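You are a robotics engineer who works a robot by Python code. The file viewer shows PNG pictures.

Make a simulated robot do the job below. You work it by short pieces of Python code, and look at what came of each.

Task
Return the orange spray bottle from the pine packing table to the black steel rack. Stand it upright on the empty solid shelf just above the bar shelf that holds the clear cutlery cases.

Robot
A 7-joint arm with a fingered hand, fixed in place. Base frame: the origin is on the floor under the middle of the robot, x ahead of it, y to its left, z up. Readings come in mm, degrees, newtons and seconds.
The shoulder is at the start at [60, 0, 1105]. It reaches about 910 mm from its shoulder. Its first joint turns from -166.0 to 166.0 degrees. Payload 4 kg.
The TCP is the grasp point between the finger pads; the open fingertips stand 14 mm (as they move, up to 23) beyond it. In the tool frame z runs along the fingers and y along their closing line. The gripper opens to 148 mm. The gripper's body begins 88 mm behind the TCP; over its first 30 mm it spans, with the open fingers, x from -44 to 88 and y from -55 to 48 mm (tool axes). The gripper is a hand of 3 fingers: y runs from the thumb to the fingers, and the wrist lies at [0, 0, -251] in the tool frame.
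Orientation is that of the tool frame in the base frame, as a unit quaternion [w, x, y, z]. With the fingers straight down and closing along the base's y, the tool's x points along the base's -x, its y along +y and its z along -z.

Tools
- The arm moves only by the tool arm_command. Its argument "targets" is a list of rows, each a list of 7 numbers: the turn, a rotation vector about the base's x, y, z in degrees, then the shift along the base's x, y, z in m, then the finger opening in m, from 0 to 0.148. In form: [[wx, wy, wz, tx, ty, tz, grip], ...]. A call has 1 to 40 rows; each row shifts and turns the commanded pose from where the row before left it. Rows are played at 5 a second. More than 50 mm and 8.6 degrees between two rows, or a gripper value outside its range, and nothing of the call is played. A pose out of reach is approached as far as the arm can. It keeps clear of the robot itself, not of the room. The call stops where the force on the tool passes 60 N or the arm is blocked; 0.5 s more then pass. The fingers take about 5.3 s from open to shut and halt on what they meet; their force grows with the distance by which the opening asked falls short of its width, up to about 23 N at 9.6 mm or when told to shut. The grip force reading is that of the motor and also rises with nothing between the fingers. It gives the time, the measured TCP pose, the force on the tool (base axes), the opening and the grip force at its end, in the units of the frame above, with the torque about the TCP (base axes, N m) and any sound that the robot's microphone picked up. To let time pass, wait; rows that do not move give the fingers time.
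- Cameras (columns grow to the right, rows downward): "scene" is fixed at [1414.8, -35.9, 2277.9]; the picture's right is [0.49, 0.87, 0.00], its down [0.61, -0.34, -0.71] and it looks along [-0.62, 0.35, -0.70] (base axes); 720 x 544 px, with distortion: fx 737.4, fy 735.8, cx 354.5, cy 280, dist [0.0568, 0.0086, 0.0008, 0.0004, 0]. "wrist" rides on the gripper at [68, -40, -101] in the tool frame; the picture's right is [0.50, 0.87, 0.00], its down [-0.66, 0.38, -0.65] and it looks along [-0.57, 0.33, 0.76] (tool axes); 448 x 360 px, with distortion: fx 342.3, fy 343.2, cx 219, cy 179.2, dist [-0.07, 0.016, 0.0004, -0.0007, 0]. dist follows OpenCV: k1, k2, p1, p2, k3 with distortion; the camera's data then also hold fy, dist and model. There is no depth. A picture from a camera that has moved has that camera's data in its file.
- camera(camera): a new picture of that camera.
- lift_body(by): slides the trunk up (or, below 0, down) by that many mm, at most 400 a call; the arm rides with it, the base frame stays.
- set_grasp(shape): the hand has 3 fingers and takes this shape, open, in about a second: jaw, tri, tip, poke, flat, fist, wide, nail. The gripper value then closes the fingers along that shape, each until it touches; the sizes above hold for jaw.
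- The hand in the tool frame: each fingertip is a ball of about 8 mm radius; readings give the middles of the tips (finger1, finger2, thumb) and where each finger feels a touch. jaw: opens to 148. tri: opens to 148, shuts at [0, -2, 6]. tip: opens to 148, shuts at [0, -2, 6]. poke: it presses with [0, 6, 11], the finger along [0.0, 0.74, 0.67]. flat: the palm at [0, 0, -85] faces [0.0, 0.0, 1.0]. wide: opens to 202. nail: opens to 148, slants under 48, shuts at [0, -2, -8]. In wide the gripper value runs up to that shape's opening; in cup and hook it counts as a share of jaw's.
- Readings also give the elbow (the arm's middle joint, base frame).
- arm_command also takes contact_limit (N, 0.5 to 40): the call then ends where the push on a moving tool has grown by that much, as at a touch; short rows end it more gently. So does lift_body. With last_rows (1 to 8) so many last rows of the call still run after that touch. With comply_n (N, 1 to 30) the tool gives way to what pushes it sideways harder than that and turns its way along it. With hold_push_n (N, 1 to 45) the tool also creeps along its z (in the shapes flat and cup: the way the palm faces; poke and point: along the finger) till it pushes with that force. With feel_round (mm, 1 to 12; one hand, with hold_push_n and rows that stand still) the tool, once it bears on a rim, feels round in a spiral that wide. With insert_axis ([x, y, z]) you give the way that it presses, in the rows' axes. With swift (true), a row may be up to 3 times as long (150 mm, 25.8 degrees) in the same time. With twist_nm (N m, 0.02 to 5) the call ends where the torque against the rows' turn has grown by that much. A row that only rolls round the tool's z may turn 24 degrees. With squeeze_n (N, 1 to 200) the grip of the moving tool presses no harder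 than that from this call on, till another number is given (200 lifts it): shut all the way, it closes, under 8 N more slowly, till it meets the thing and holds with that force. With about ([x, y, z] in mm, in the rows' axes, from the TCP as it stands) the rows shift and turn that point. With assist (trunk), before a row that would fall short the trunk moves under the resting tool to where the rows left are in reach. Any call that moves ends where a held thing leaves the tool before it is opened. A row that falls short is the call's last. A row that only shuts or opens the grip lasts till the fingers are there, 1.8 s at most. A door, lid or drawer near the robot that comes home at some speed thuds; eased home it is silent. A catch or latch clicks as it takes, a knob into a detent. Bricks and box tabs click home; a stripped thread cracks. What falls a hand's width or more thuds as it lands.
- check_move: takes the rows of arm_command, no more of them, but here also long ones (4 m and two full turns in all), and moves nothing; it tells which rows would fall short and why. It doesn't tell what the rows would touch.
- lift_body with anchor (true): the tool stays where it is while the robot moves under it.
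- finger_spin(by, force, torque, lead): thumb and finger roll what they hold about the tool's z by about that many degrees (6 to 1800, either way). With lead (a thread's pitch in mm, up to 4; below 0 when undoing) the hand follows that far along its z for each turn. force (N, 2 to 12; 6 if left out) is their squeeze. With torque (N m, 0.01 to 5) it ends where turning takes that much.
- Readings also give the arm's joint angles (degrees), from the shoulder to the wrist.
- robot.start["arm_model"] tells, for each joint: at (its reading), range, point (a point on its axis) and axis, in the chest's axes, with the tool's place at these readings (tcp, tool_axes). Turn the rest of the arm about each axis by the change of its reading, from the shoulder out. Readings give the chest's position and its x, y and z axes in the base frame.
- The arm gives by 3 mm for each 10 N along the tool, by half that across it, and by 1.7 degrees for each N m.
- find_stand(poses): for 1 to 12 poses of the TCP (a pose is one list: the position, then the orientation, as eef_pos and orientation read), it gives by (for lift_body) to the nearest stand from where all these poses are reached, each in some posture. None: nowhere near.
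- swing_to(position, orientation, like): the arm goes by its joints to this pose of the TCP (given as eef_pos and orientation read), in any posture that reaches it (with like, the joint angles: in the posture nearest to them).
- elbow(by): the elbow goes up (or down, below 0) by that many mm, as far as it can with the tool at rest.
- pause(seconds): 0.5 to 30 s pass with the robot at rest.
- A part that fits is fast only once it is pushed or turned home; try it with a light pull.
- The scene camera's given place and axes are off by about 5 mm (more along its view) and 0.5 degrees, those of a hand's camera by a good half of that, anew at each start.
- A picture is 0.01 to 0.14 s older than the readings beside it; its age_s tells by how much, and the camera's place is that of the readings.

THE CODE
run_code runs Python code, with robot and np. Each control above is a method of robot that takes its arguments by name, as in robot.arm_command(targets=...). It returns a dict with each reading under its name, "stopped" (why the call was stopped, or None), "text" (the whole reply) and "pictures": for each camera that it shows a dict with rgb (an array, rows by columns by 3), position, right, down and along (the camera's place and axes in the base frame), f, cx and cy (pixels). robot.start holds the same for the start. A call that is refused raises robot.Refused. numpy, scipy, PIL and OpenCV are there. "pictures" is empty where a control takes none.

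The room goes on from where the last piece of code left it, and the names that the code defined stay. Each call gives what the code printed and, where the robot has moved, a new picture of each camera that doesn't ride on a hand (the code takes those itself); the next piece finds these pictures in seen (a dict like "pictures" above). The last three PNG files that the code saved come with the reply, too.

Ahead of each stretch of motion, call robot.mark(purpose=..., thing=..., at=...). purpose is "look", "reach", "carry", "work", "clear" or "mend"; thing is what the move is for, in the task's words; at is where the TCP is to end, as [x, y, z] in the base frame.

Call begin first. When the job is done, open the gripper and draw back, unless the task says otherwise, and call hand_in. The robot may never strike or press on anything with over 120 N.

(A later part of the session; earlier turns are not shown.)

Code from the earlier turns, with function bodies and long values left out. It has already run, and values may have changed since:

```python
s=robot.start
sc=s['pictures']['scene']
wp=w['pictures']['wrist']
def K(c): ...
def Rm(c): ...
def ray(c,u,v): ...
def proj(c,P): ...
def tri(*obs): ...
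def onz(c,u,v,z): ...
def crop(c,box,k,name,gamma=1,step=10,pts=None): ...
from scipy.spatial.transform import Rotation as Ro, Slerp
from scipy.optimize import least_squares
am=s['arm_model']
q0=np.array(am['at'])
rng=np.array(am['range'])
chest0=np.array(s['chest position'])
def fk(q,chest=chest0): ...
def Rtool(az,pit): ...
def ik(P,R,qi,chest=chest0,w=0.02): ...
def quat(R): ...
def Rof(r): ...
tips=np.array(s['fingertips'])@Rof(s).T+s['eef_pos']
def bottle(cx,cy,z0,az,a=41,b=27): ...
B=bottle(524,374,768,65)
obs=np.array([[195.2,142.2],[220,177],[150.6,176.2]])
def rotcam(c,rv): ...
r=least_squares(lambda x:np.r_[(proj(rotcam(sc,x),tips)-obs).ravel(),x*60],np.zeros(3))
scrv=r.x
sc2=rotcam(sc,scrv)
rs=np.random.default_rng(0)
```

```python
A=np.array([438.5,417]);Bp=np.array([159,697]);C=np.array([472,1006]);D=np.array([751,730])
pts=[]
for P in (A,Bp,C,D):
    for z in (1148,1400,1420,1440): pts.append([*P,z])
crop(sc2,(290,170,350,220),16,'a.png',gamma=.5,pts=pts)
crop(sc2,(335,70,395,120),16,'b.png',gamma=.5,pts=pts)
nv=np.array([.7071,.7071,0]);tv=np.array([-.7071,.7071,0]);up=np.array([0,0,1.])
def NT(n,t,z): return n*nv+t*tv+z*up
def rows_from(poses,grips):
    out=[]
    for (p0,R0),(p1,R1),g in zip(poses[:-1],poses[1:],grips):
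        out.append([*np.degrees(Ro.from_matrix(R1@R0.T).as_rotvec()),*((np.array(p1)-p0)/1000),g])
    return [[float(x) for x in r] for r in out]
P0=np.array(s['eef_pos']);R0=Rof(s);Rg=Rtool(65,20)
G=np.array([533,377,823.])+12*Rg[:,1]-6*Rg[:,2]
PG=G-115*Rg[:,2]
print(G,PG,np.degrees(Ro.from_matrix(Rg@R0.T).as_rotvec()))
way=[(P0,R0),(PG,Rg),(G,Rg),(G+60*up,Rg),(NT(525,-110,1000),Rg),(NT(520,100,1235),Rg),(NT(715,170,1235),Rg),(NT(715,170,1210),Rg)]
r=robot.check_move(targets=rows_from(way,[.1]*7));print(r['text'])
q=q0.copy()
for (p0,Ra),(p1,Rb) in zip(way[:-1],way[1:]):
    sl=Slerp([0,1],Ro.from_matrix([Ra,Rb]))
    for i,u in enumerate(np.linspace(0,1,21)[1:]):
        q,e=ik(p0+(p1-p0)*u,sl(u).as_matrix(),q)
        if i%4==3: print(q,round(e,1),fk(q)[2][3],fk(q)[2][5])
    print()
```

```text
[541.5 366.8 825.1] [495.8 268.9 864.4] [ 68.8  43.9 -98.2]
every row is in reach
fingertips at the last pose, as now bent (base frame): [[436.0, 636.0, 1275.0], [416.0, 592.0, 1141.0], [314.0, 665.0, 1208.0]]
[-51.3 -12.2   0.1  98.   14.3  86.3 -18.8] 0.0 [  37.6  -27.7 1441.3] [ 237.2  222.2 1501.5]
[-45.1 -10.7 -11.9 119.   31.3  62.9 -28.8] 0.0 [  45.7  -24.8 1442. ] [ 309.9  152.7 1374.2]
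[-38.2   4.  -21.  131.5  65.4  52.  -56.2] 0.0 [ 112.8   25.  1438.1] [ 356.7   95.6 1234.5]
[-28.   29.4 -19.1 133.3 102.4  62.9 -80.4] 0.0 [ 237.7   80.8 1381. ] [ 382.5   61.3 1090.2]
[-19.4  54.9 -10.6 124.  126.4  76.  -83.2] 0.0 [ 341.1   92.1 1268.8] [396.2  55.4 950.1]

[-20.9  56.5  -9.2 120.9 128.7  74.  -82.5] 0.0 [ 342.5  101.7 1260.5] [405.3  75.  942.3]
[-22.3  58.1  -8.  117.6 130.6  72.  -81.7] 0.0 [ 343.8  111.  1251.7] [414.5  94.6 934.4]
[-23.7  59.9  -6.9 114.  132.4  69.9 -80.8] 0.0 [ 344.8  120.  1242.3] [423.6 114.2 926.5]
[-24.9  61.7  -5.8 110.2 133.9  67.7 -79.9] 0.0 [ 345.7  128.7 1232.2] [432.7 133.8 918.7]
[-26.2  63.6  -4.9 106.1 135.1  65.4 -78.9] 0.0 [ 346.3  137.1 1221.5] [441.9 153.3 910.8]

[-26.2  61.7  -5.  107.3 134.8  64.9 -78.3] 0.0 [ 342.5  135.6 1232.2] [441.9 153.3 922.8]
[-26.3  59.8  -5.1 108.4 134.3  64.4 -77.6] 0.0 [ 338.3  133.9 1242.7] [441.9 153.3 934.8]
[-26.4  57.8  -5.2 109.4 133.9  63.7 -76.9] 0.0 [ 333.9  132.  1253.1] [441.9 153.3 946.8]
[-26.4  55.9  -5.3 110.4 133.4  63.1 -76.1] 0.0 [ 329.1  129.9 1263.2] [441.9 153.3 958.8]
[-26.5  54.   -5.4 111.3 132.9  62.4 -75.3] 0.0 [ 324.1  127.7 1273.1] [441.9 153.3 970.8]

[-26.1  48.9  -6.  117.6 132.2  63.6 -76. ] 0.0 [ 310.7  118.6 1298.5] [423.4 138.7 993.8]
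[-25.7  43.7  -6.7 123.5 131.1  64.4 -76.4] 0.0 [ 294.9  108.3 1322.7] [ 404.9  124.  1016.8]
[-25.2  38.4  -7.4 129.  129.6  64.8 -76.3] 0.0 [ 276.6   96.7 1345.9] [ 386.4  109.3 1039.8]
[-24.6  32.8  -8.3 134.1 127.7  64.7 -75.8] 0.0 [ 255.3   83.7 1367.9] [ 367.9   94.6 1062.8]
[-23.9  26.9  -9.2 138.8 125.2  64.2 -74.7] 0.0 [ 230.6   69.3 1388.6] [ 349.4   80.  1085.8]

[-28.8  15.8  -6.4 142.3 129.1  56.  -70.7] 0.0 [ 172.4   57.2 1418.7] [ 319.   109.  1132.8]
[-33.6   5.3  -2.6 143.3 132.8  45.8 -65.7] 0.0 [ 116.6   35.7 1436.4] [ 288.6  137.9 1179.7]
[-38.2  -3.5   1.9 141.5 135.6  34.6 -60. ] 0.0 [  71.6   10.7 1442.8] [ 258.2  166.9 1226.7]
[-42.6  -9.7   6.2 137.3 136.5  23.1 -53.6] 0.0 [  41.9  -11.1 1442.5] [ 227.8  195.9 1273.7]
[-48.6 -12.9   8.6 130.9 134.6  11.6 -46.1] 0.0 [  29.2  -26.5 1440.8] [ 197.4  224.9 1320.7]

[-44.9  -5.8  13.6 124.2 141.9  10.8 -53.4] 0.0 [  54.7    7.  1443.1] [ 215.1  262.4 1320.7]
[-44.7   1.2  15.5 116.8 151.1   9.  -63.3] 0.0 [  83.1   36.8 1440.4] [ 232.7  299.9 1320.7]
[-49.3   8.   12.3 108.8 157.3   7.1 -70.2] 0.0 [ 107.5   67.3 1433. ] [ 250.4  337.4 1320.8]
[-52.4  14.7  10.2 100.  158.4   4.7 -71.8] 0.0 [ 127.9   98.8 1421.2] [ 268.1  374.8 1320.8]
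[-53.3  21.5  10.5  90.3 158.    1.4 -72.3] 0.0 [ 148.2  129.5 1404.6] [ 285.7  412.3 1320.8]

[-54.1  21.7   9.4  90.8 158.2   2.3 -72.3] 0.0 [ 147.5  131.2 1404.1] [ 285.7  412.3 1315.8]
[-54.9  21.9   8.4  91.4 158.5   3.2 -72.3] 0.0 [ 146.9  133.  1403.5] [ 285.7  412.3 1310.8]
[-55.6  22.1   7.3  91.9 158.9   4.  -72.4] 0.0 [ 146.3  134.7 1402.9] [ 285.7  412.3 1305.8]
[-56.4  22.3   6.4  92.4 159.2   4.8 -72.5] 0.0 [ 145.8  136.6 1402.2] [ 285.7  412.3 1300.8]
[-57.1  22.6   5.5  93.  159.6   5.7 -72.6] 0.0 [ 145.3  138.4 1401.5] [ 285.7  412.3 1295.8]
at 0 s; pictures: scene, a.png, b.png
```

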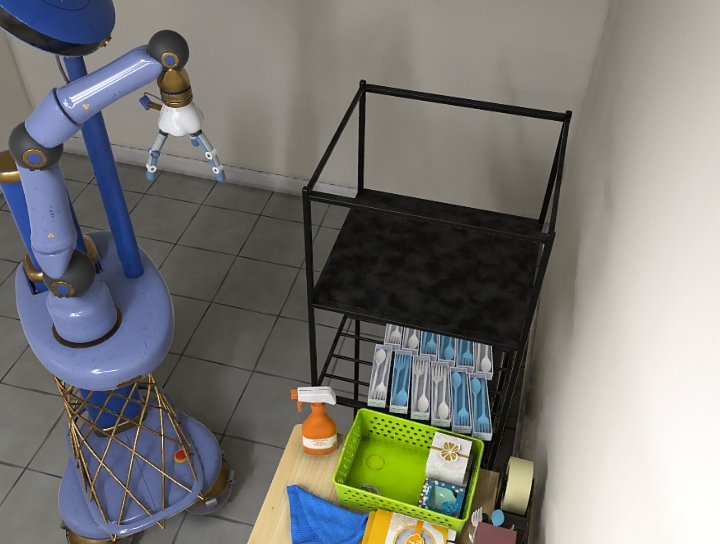

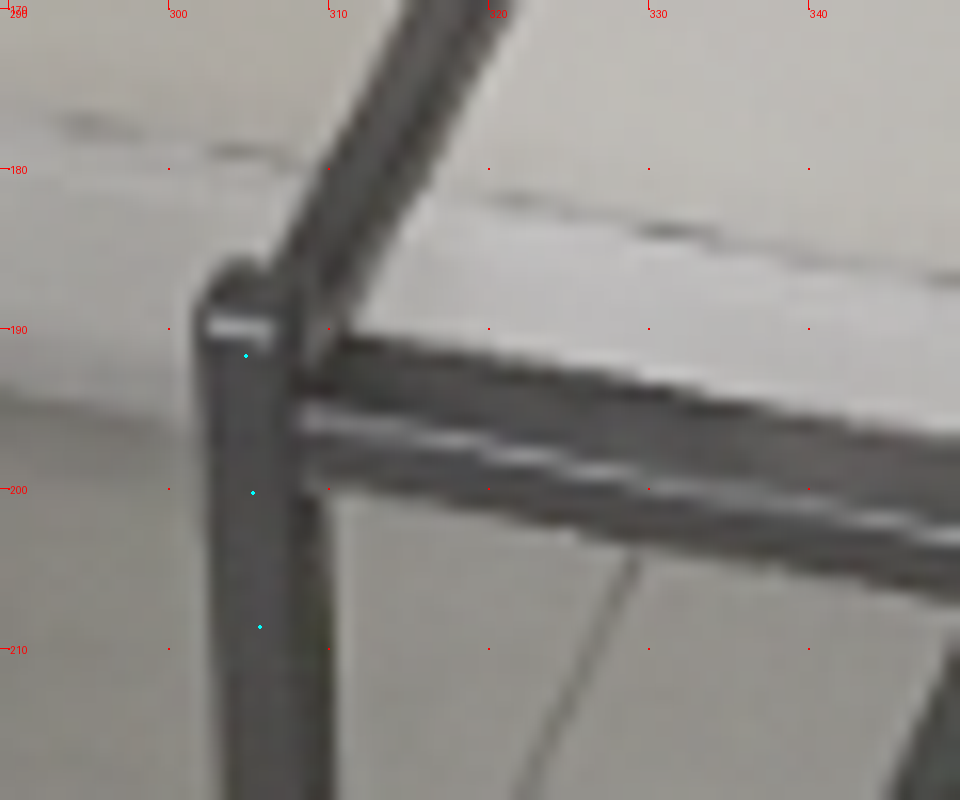

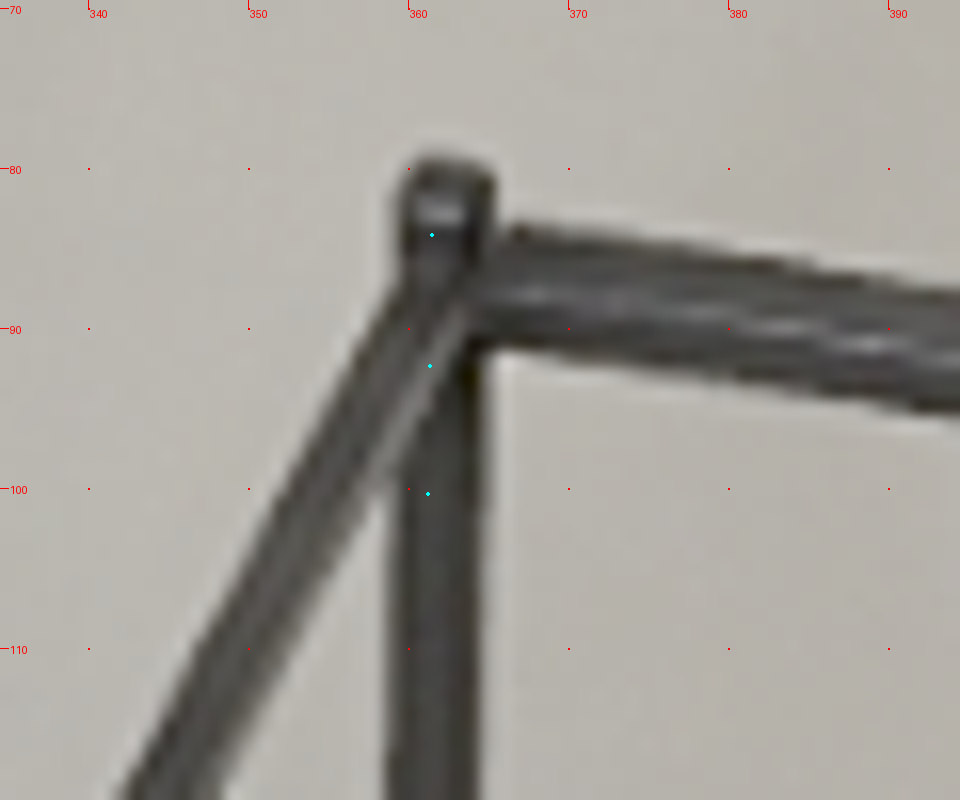

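```python
def ease(N,ramp=.25):
    x=(np.arange(N)+.5)/N; v=np.minimum(1,np.minimum(x,1-x)/ramp); v=np.sin(v*np.pi/2); return np.r_[0,np.cumsum(v)/v.sum()]
def bez(cp,u):
    cp=np.array(cp,float)
    while len(cp)>1: cp=cp[:-1]*(1-u)+cp[1:]*u
    return cp[0]
sl=Slerp([0,1],Ro.from_matrix([R0,Rg]))
cp=[P0,NT(430,-90,1080),PG]
us=ease(22)
poses=[(bez(cp,u),sl(min(u,1)).as_matrix()) for u in us]
hp=np.array([[79,45,10],[-79,45,10],[0,-90,10],[88,-55,-100]])
print('post clearance',min(np.linalg.norm((hp@R.T+p)[:,:2]-A,axis=1).min() for p,R in poses),'max n',max(((hp@R.T+p)@nv).max() for p,R in poses))
rows=rows_from(poses,np.linspace(.146,.108,22))
print(np.linalg.norm(np.array(rows)[:,:3],axis=1).max(),np.linalg.norm(np.array(rows)[:,3:6],axis=1).max())
c=robot.check_move(targets=rows);print(c['text'])
if 'every row is in reach' in c['text']:
    robot.mark(purpose='reach',thing='orange spray bottle',at=[float(x) for x in G])
    r=robot.arm_command(targets=rows);print(r['text'])
    cmd=poses[-1]
    w1=robot.camera(camera='wrist')['pictures']['wrist']
    crop(w1,(0,0,448,360),3,'a.png',step=20,pts=bottle(533,377,759,65,40,26))
```

```text
post clearance 97.74397518457516 max n 590.3313016802144
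7.084719173126692 0.03787577198039367
every row is in reach
fingertips at the last pose, as now bent (base frame): [[547.0, 279.0, 929.0], [526.0, 235.0, 796.0], [425.0, 308.0, 863.0]]
t: 4.9
eef_pos: [496.5, 268.9, 864.6]
orientation: [-0.311, 0.689, 0.44, 0.484]
contact_force: [-0.4, -0.3, 0.4]
torque: [-0.02, 0.04, 0.02]
width: 107.0
gripper_force: 0.2
shape: jaw
fingertips: [[53.5, 31.0, 5.9], [-54.0, 31.1, 5.7], [-0.1, -61.6, 6.0]]
joint angles: [-19.1, 55.0, -10.6, 123.7, 125.9, 76.1, -83.0]
elbow: [340.6, 93.0, 1269.3]
joints allow a turn about the tool's z of: [350.0, -130.0]
trunk travel left (down, up): [-540.0, 50.0]
chest position: [-0.3, 0.1, 1104.0]
chest axes: [[1.0, 0.0, 0.0], [0.0, 1.0, -0.0001], [0.0, 0.0001, 1.0]]
at 5 s; pictures: scene, a.png
```

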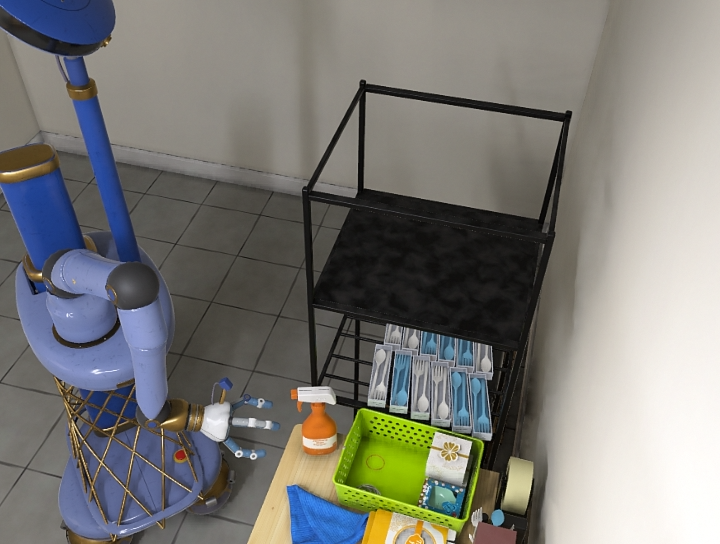

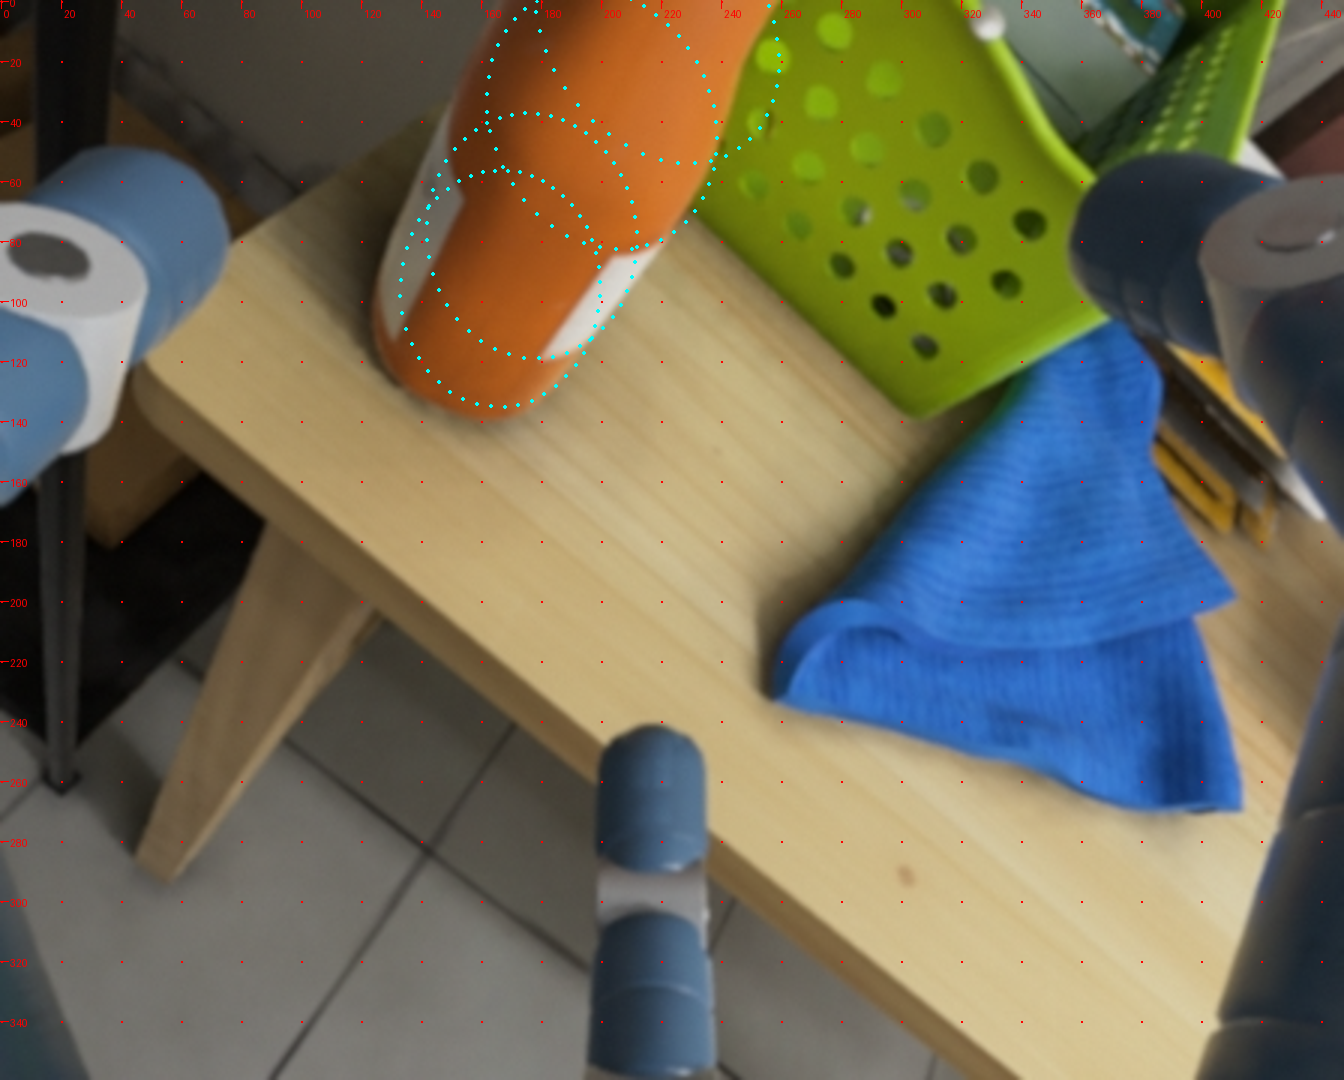

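```python
r1=r; s1=seen['scene']; s1c=rotcam(s1,scrv)
tips1=np.array(r1['fingertips'])@Rof(r1).T+r1['eef_pos']
print(proj(s1c,tips1),proj(w1,tips1),{a:b for a,b in w1.items() if a!='rgb'})
crop(s1c,(195,365,345,470),8,'a.png',pts=tips1)
def circ(c,P,rad):
    d=P-c['position'];d/=np.linalg.norm(d);a=np.cross(d,[0,0,1]);a/=np.linalg.norm(a);b=np.cross(d,a)
    return np.array([P+rad*(np.cos(t)*a+np.sin(t)*b) for t in np.linspace(0,6.28,30)])
crop(w1,(0,0,448,360),3,'b.png',step=20,pts=np.vstack([circ(w1,P,8) for P in tips1]))
crop(w1,(100,0,280,160),7,'c.png')
for z in (750,755,760,765):
    print(z,'table edge',[(onz(sc2,u,v,z)@nv).round(1) for u,v in [(293,427),(280,459),(248,543)]],[(onz(wp,u,v,z)@nv).round(1) for u,v in [(170,102.5),(110,118.5),(2,148)]],[(onz(w1,u,v,z)@nv).round(1) for u,v in [(60,131),(180,233),(340,351)]])
print('cloth',onz(w1,258,232,760),onz(w1,413,268,760),onz(sc2,287,486,760),'basket foot',onz(w1,305,139,760),onz(w1,233,72,760))
```

```text
[[277.5 425.9]
 [264.4 452.4]
 [270.9 405.1]] [[378.   76.3]
 [218.1 250. ]
 [ 59.3  75.3]] {'position': array([431. , 219. , 963.1]), 'right': array([ 0.9, -0.2,  0.5]), 'down': array([-0. , -0.9, -0.4]), 'along': array([ 0.5,  0.3, -0.8]), 'f': 342.3, 'cx': 219.0, 'cy': 179.2, 'fy': 343.2, 'dist': array([-0.1,  0. ,  0. , -0. ,  0. ]), 'model': 'radial', 'age_s': 0.04}
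750 table edge [np.float64(563.6), np.float64(563.1), np.float64(566.2)] [np.float64(569.1), np.float64(571.1), np.float64(574.6)] [np.float64(565.6), np.float64(564.1), np.float64(571.3)]
755 table edge [np.float64(565.0), np.float64(564.5), np.float64(567.7)] [np.float64(566.7), np.float64(568.7), np.float64(572.3)] [np.float64(563.1), np.float64(561.6), np.float64(568.6)]
760 table edge [np.float64(566.3), np.float64(565.8), np.float64(568.9)] [np.float64(564.3), np.float64(566.3), np.float64(569.8)] [np.float64(560.7), np.float64(559.2), np.float64(566.0)]
765 table edge [np.float64(567.7), np.float64(567.2), np.float64(570.3)] [np.float64(561.9), np.float64(563.9), np.float64(567.4)] [np.float64(558.2), np.float64(556.8), np.float64(563.4)]
cloth [586.3 262.2 760. ] [761.4 209.4 760. ] [592.4 262.7 760. ] basket foot [668.2 346.  760. ] [603.6 412.2 760. ]
at 5 s; pictures: a.png, b.png, c.png
```

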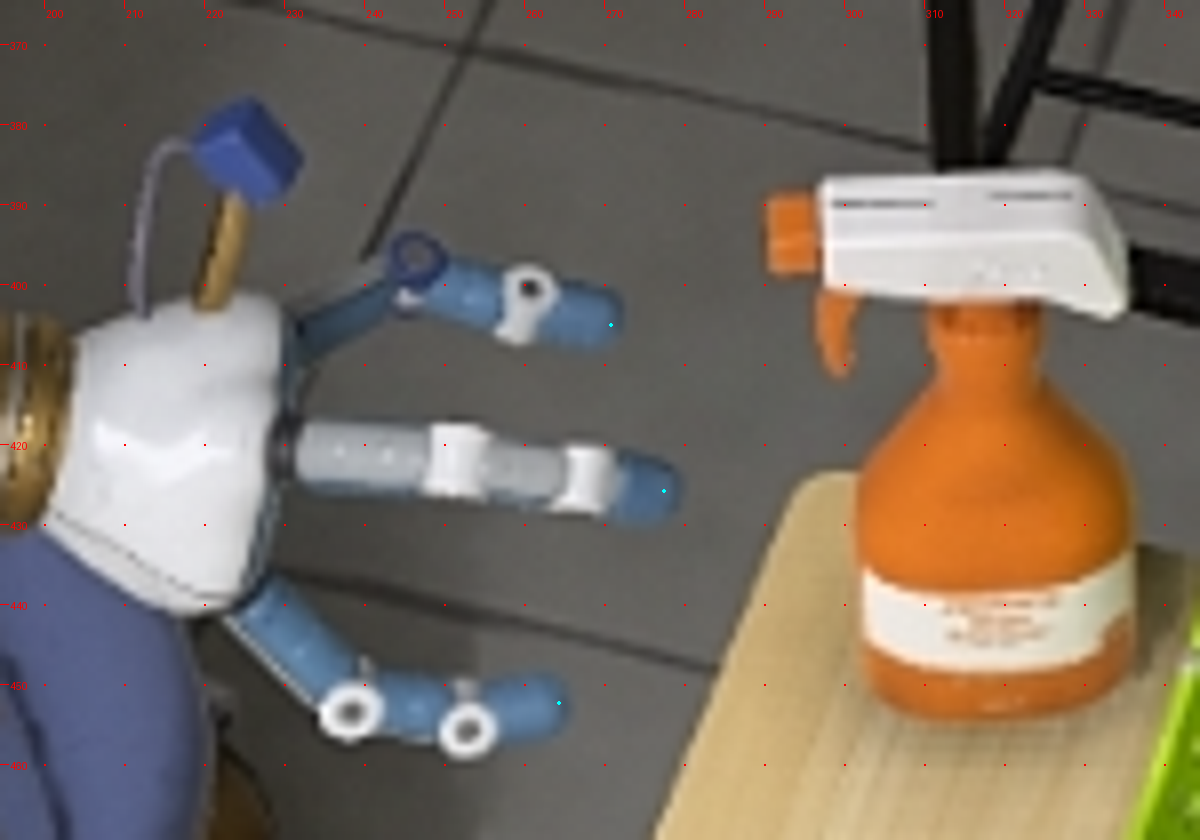

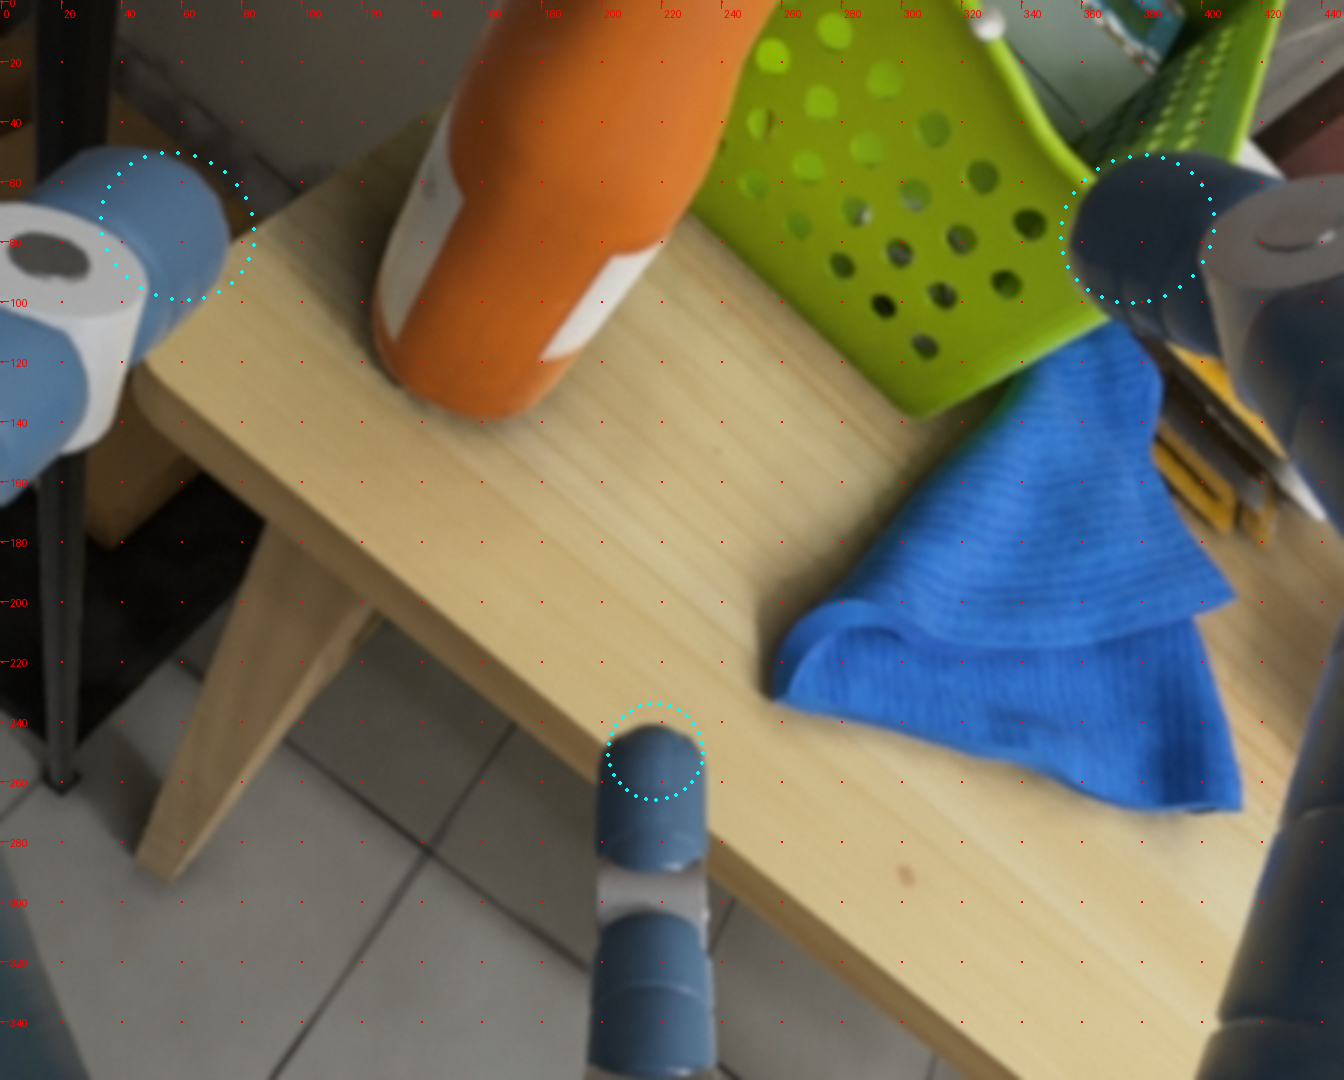

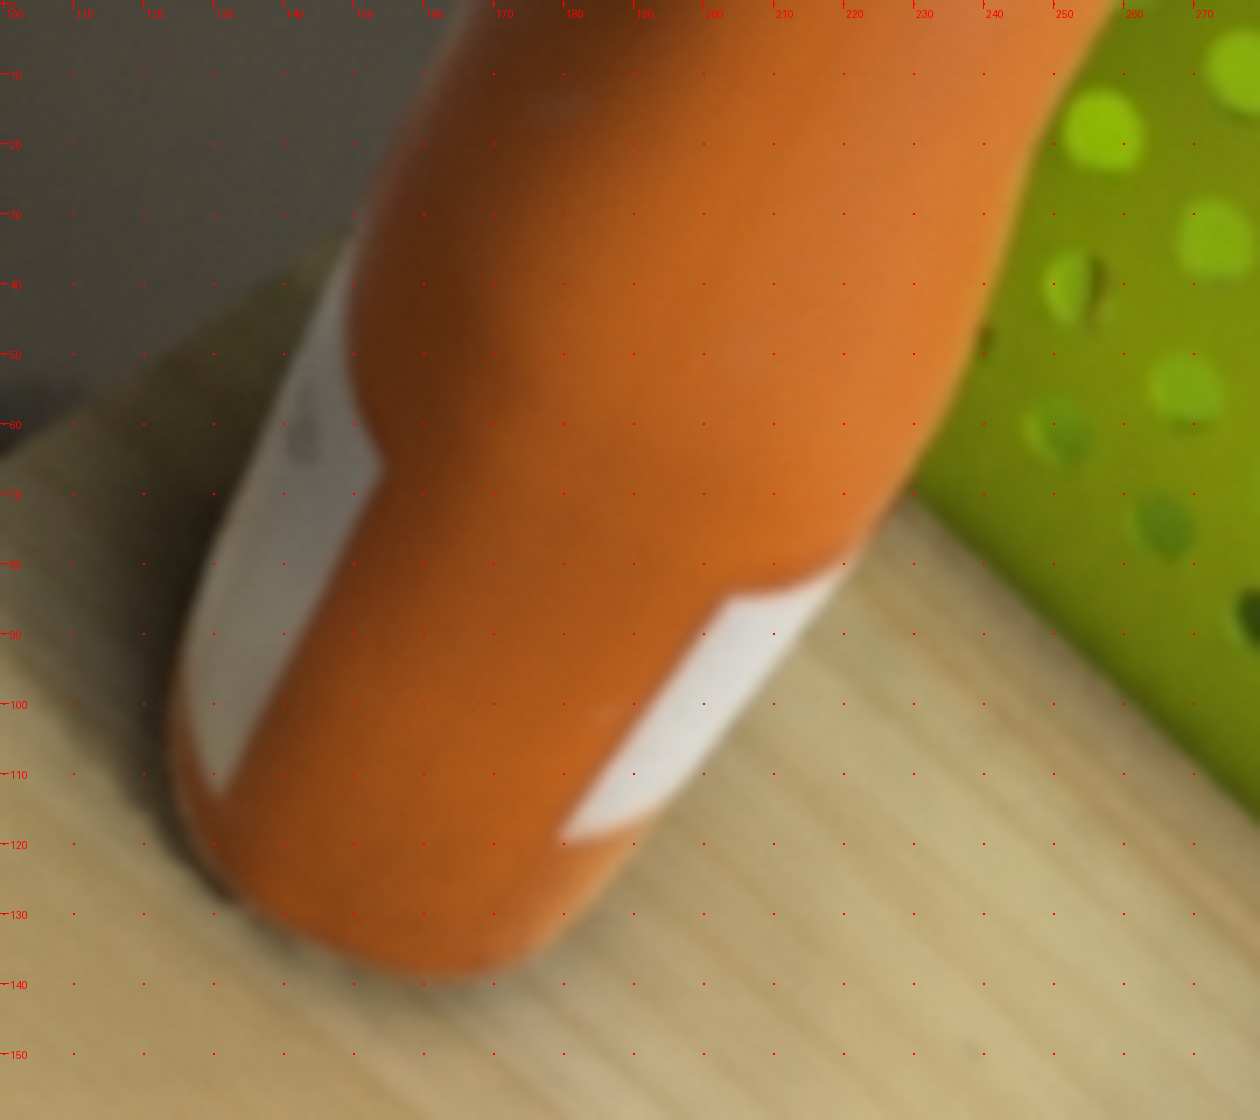

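```python
s2=rotcam(s1,least_squares(lambda x:np.r_[(proj(rotcam(s1,x),tips1)-np.array([[276.6,425.6],[262.8,452.2],[269.3,404.5]])).ravel(),(x-scrv)*100],scrv).x)
print('LT',tri((w1,154,66),(wp,160.3,134.5)),'LB',tri((w1,131,113.5),(wp,163,123.5)))
print('RT',tri((w1,203,84.5),(s2,302.3,435)),'RB',tri((w1,179,120),(s2,302.8,444)))
print('cloth corner',tri((w1,257,232),(s2,286.5,486)),tri((w1,257,232),(wp,115,133)))
for zt,zb in [(818,778),(822,782)]:
    a,b,c_,d=onz(w1,154,66,zt),onz(w1,203,84.5,zt),onz(w1,131,113.5,zb),onz(w1,179,120,zb)
    print(a,b,c_,d,np.degrees(np.arctan2(*(b-a)[1::-1]))+90,np.degrees(np.arctan2(*(d-c_)[1::-1]))+90,np.linalg.norm(b-a))
# fit superellipse
top=[(w1,154,66),(w1,150.5,58),(w1,148.7,47),(w1,203,84.5),(w1,211,83.5),(w1,218,80),(s2,302.3,435),(s2,310,438),(s2,320,438.3),(s2,330,436),(s2,336,432.5)]
bot=[(w1,131,113.5),(w1,127,104),(w1,179,120),(w1,186,118.6),(w1,192,116),(s2,302.8,444),(s2,310,447.7),(s2,320,448.3),(s2,330,446.4)]
sil=[(w1,146,40),(w1,136.5,60),(w1,128.3,80),(w1,213,89),(w1,204,101),(w1,196,112),(s2,301.7,433),(s2,302.2,442),(s2,336.4,433),(s2,336.5,441)]
def res(x):
    cx,cy,az,a,b,e,zt,zb=x;u=np.array([np.cos(np.radians(az)),np.sin(np.radians(az))]);v=np.array([-u[1],u[0]])
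    def sd(P):
        Q=np.atleast_2d(P)[:,:2]-[cx,cy];k=((abs(Q@u)/a)**e+(abs(Q@v)/b)**e)**(1/e);return np.linalg.norm(Q,axis=1)*(1-1/k)
    out=[]
    for L,z in((top,zt),(bot,zb)):
        for c,uu,vv in L:
            o,d=ray(c,uu,vv);out.append(sd(o+d*(z-o[2])/d[2])[0]*(1 if c is w1 else .5))
    for c,uu,vv in sil:
        o,d=ray(c,uu,vv);zs=np.linspace(740,860,600);out.append(sd(o+d*((zs-o[2])/d[2])[:,None]).min()*(1 if c is w1 else .5))
    return np.array(out)
f=least_squares(res,[531,377,65,40,27,2.3,822,782]);print(f.x,f.fun)
```

```text
LT (array([500.6, 350.9, 820.1]), [2.6, 2.6]) LB (array([500.6, 350.4, 772.7]), [3.4, 3.4])
RT (array([527.4, 340.4, 820.1]), [0.4, 0.4]) RB (array([527.2, 339.8, 782.1]), [0.1, 0.1])
cloth corner (array([590.6, 264.5, 753.3]), [0.8, 0.8]) (array([591.5, 262.9, 758.6]), [4.0, 4.0])
[498.8 350.9 818. ] [528.8 342.8 818. ] [495.6 344.3 778. ] [529.4 342.4 778. ] 74.89042487765957 86.78261735101303 31.074265880306747
[496.9 347.2 822. ] [526.1 339.4 822. ] [494.2 341.6 782. ] [527.2 339.8 782. ] 75.04416006992598 86.87786953788428 30.223831656492575
[529.5 377.2  53.6  43.4  27.7   1.9 818.9 773.5] [-0.1 -0.2 -0.7  0.3  1.4  1.4  0.7 -0.3 -1.5 -1.1  1.1  2.3  1.9 -1.4  0.2  1.2 -1.  -1.5 -2.7 -1.9 -1.  -0.4 -0.6  0.6  0.6  0.9 -3.3 -3.1  1.   0.9]
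at 5 s; pictures: none, as the robot has not moved
```

```python
Ls=[top[:3]+[(wp,160.3,134.5),(wp,170,140),(wp,179.5,151)],top[3:],bot[:2]+[(wp,163,123.5)],bot[2:]]
def res(x,azfix=None):
    cx,cy,az,a,b,e=x[:6];u=np.array([np.cos(np.radians(az)),np.sin(np.radians(az))]);v=np.array([-u[1],u[0]])
    def sd(P):
        Q=np.atleast_2d(P)[:,:2]-[cx,cy];k=((abs(Q@u)/a)**e+(abs(Q@v)/b)**e)**(1/e);return np.linalg.norm(Q,axis=1)*(1-1/k)
    def ry(c,uu,vv):
        if c is wp: return ray(c,uu+x[10],vv+x[11])
        return ray(c,uu,vv)
    out=[]
    for L,z in zip(Ls,x[6:10]):
        for c,uu,vv in L:
            o,d=ry(c,uu,vv);out.append(sd(o+d*(z-o[2])/d[2])[0]*(1 if c is w1 else .5))
    for c,uu,vv in sil+[(wp,150,141),(wp,153,131),(wp,180.8,151),(wp,182.3,143)]:
        o,d=ry(c,uu,vv);zs=np.linspace(740,860,600);out.append(sd(o+d*((zs-o[2])/d[2])[:,None]).min()*(1 if c is w1 else .5))
    return np.r_[out,x[10:12]*.2,(x[2]-azfix)*5 if azfix else 0]
for azf in (None,60,65,70):
    f=least_squares(res,[531,377,65,40,27,2.3,822,822,775,782,0,0],args=(azf,));print(f.x,round(f.cost,1));
    if azf is None: print(f.fun); xb=f.x
def ring(x,z):
    cx,cy,az,a,b,e=x[:6];u=np.array([np.cos(np.radians(az)),np.sin(np.radians(az)),0]);v=np.array([-u[1],u[0],0])
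    t=np.linspace(0,6.283,60);return np.array([cx,cy,z])+np.outer(a*np.sign(np.cos(t))*abs(np.cos(t))**(2/e),u)+np.outer(b*np.sign(np.sin(t))*abs(np.sin(t))**(2/e),v)
B=np.vstack([ring(xb,z) for z in (762,782,820,835)])
crop(w1,(100,0,280,160),6,'c.png',pts=B);crop(s2,(280,370,360,470),10,'b.png',pts=B)
```

```text
[530.9 381.   65.5  41.   27.1   2.5 813.4 820.6 762.3 780.    2.3  -2.5] 2.8
[ 0.2 -0.2 -0.5  0.9 -0.4 -0.2  0.3  0.  -0.2  0.5 -0.5 -0.2 -0.6  0.8  0.1  0.1 -0.4 -0.1 -0.   0.5  0.2 -0.4  0.1  0.1 -0.1  0.5  0.3 -0.   0.   0.3 -0.5
 -0.3 -0.  -0.1 -0.2 -0.7 -0.5  0.   0.5 -0.5  0. ]
[531.3 379.7  60.   41.4  27.2   2.5 815.7 821.9 765.2 781.6   1.6  -2.4] 5.3
[530.9 380.9  65.   41.   27.1   2.5 813.7 820.8 762.6 780.1   2.2  -2.5] 2.8
[530.8 381.7  70.   40.8  26.8   2.4 810.4 819.6 758.5 778.8   2.8  -2.6] 4.3
at 5 s; pictures: c.png, b.png
```

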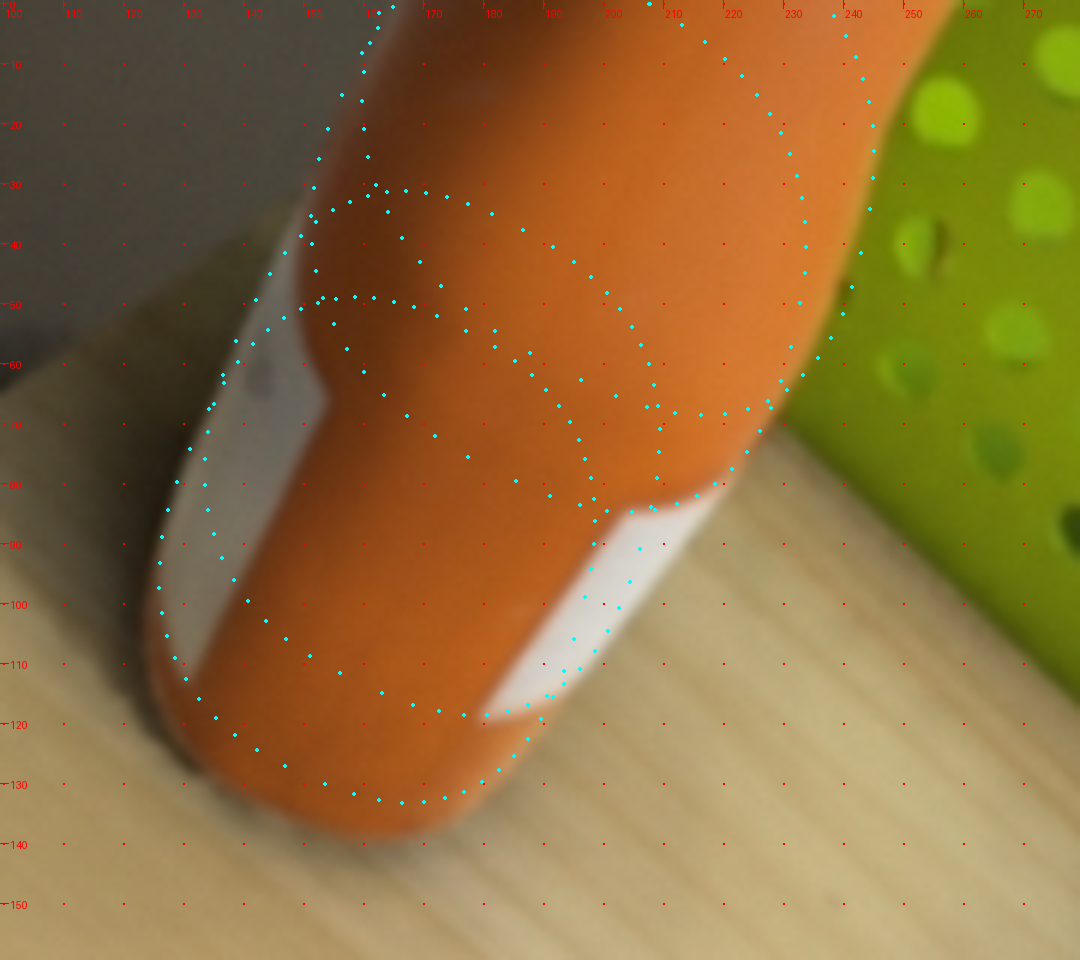

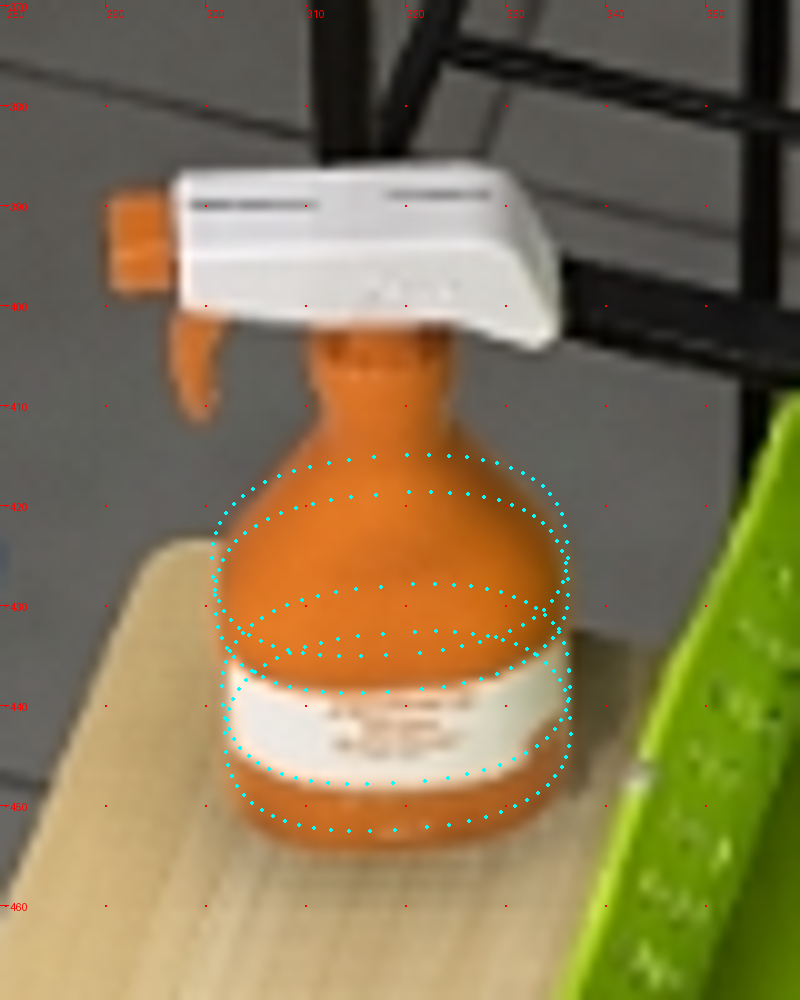

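```python
ub=np.array([np.cos(np.radians(65)),np.sin(np.radians(65)),0])
G=np.array([531,380.5,820.])+13.5*Rg[:,1]-4*ub
us=ease(8,.4)
poses=[(cmd[0]+(G-cmd[0])*u,Rg) for u in us]
robot.mark(purpose='reach',thing='orange spray bottle',at=[float(x) for x in G])
r=robot.arm_command(targets=rows_from(poses,[.108]*5+[.104,.100,.100]));print(r['text'])
cmd=poses[-1]
w2=robot.camera(camera='wrist')['pictures']['wrist']
B=np.vstack([ring(xb,z) for z in (755,780,820)])
crop(w2,(0,0,448,360),3,'a.png',step=20,pts=B)
def scn():
    c=robot.camera(camera='scene')['pictures']['scene'];d=dict(s2);d['rgb']=c['rgb'];return d
s3=scn();crop(s3,(230,365,370,480),8,'b.png')
```

```text
t: 7.0
eef_pos: [541.0, 372.9, 819.6]
orientation: [-0.311, 0.689, 0.44, 0.484]
contact_force: [0.4, -0.6, 1.0]
torque: [-0.02, 0.03, 0.01]
width: 98.1
gripper_force: 0.1
shape: jaw
fingertips: [[49.3, 28.1, 6.6], [-49.4, 29.1, 6.0], [-0.3, -58.4, 5.5]]
joint angles: [-25.9, 64.6, -4.0, 105.1, 135.2, 65.0, -79.3]
elbow: [349.0, 136.3, 1216.1]
joints allow a turn about the tool's z of: [340.0, -130.0]
trunk travel left (down, up): [-540.0, 50.0]
chest position: [-0.2, 0.1, 1104.0]
chest axes: [[1.0, 0.0, -0.0001], [0.0, 1.0, -0.0001], [0.0001, 0.0001, 1.0]]
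at 7 s; pictures: scene, a.png, b.png
```

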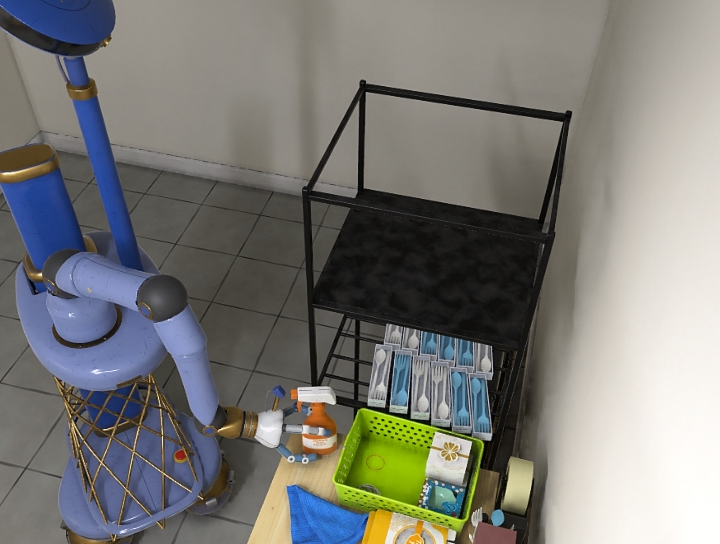

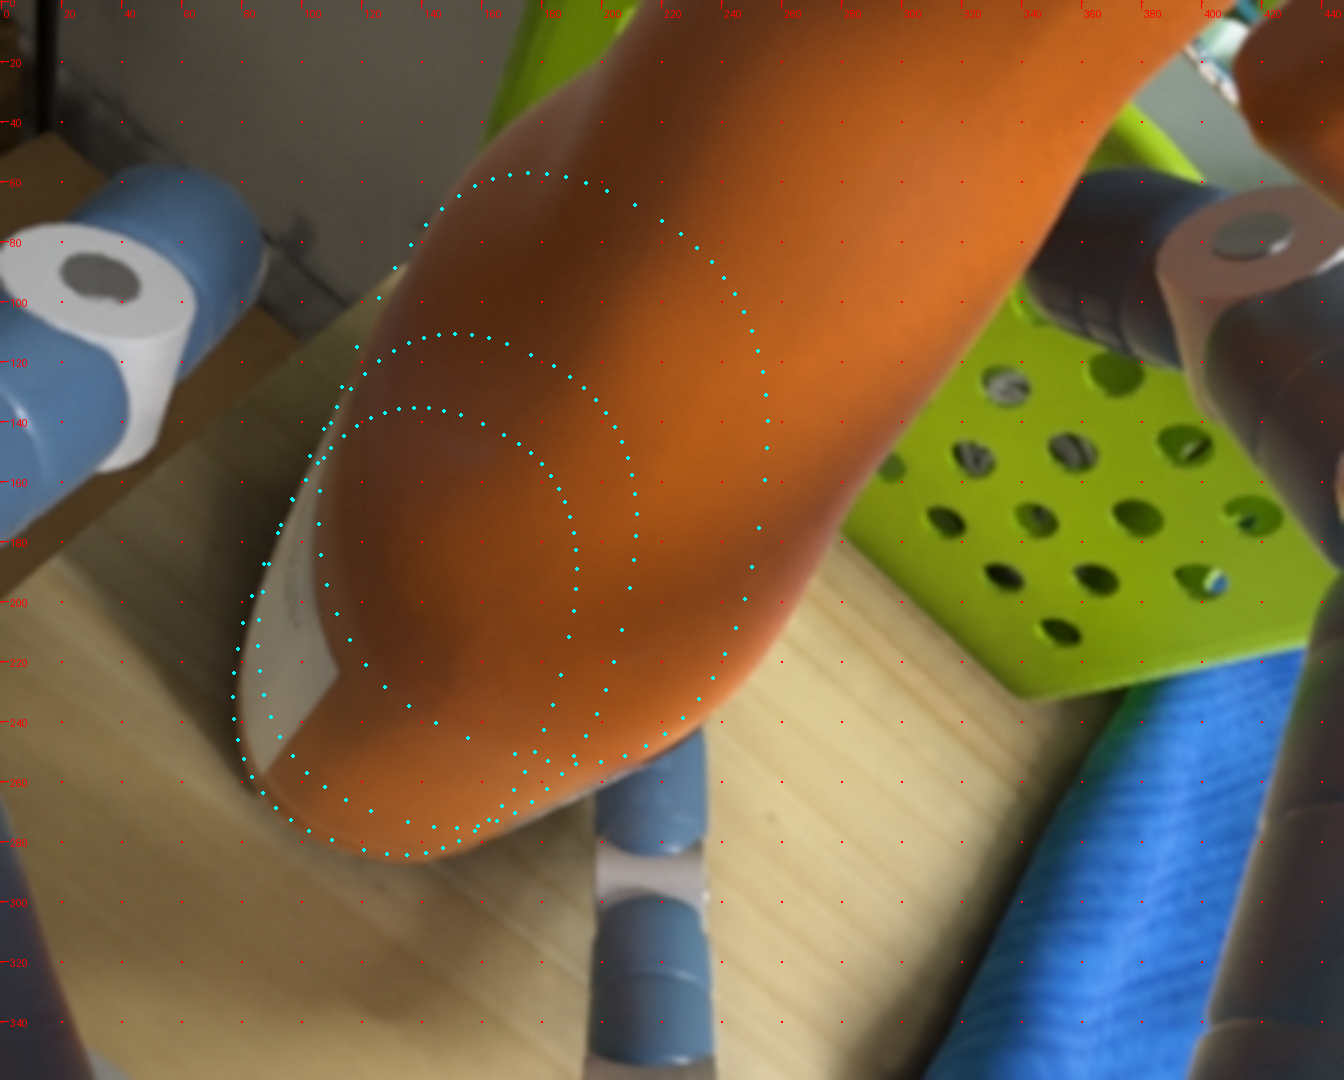

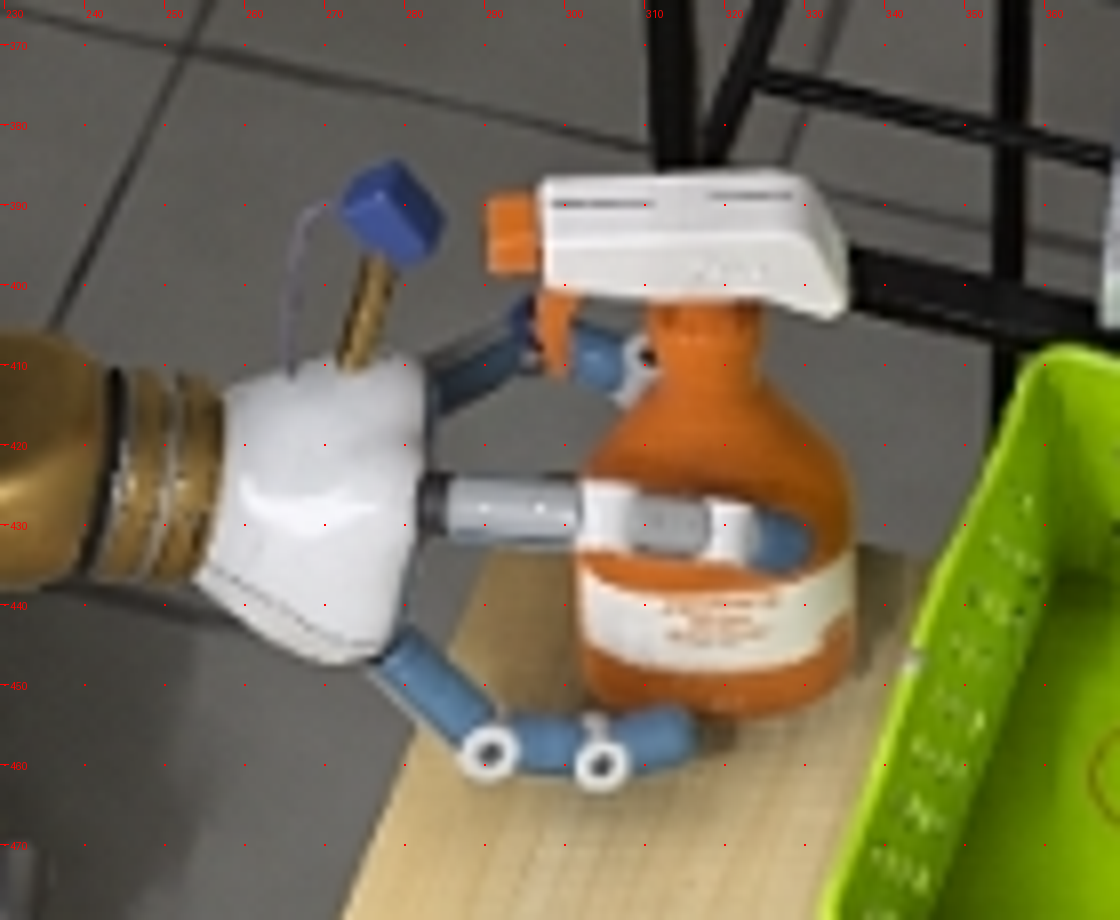

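```python
G2=G-8*up-1.0*Rg[:,1]
robot.mark(purpose='reach',thing='orange spray bottle',at=[float(x) for x in G2])
poses=[cmd,((G+G2)/2,Rg),(G2,Rg),(G2,Rg),(G2,Rg)]
r=robot.arm_command(targets=rows_from(poses,[.093,.086,0,0]),squeeze_n=20);print(r['text'])
cmd=poses[-1];rg=r
w3=robot.camera(camera='wrist')['pictures']['wrist']
crop(w3,(0,0,448,360),3,'a.png',step=20,pts=B)
s3=scn();crop(s3,(230,365,370,480),8,'b.png')
```

```text
t: 11.1
eef_pos: [541.6, 371.2, 811.5]
orientation: [-0.31, 0.69, 0.441, 0.483]
contact_force: [0.5, -0.2, -0.5]
mean force: [1.02, 0.41, 0.32]
torque: [-0.03, 0.02, -0.02]
width: 56.6
gripper_force: 20.0
shape: jaw
fingertips: [[19.4, 16.9, 2.9], [-15.5, 15.4, 3.2], [-0.1, -43.7, 6.0]]
touch: [[18.0, 10.6, 3.2], [-14.7, 10.5, 3.7], [0.2, -39.3, 5.2]]
joint angles: [-25.9, 65.8, -4.0, 104.2, 135.4, 65.3, -79.7]
elbow: [351.3, 137.1, 1208.2]
joints allow a turn about the tool's z of: [350.0, -130.0]
trunk travel left (down, up): [-540.0, 50.0]
chest position: [-0.0, 0.2, 1104.0]
chest axes: [[1.0, -0.0001, -0.0003], [0.0001, 1.0, -0.0002], [0.0003, 0.0002, 1.0]]
at 11 s; pictures: scene, a.png, b.png
```

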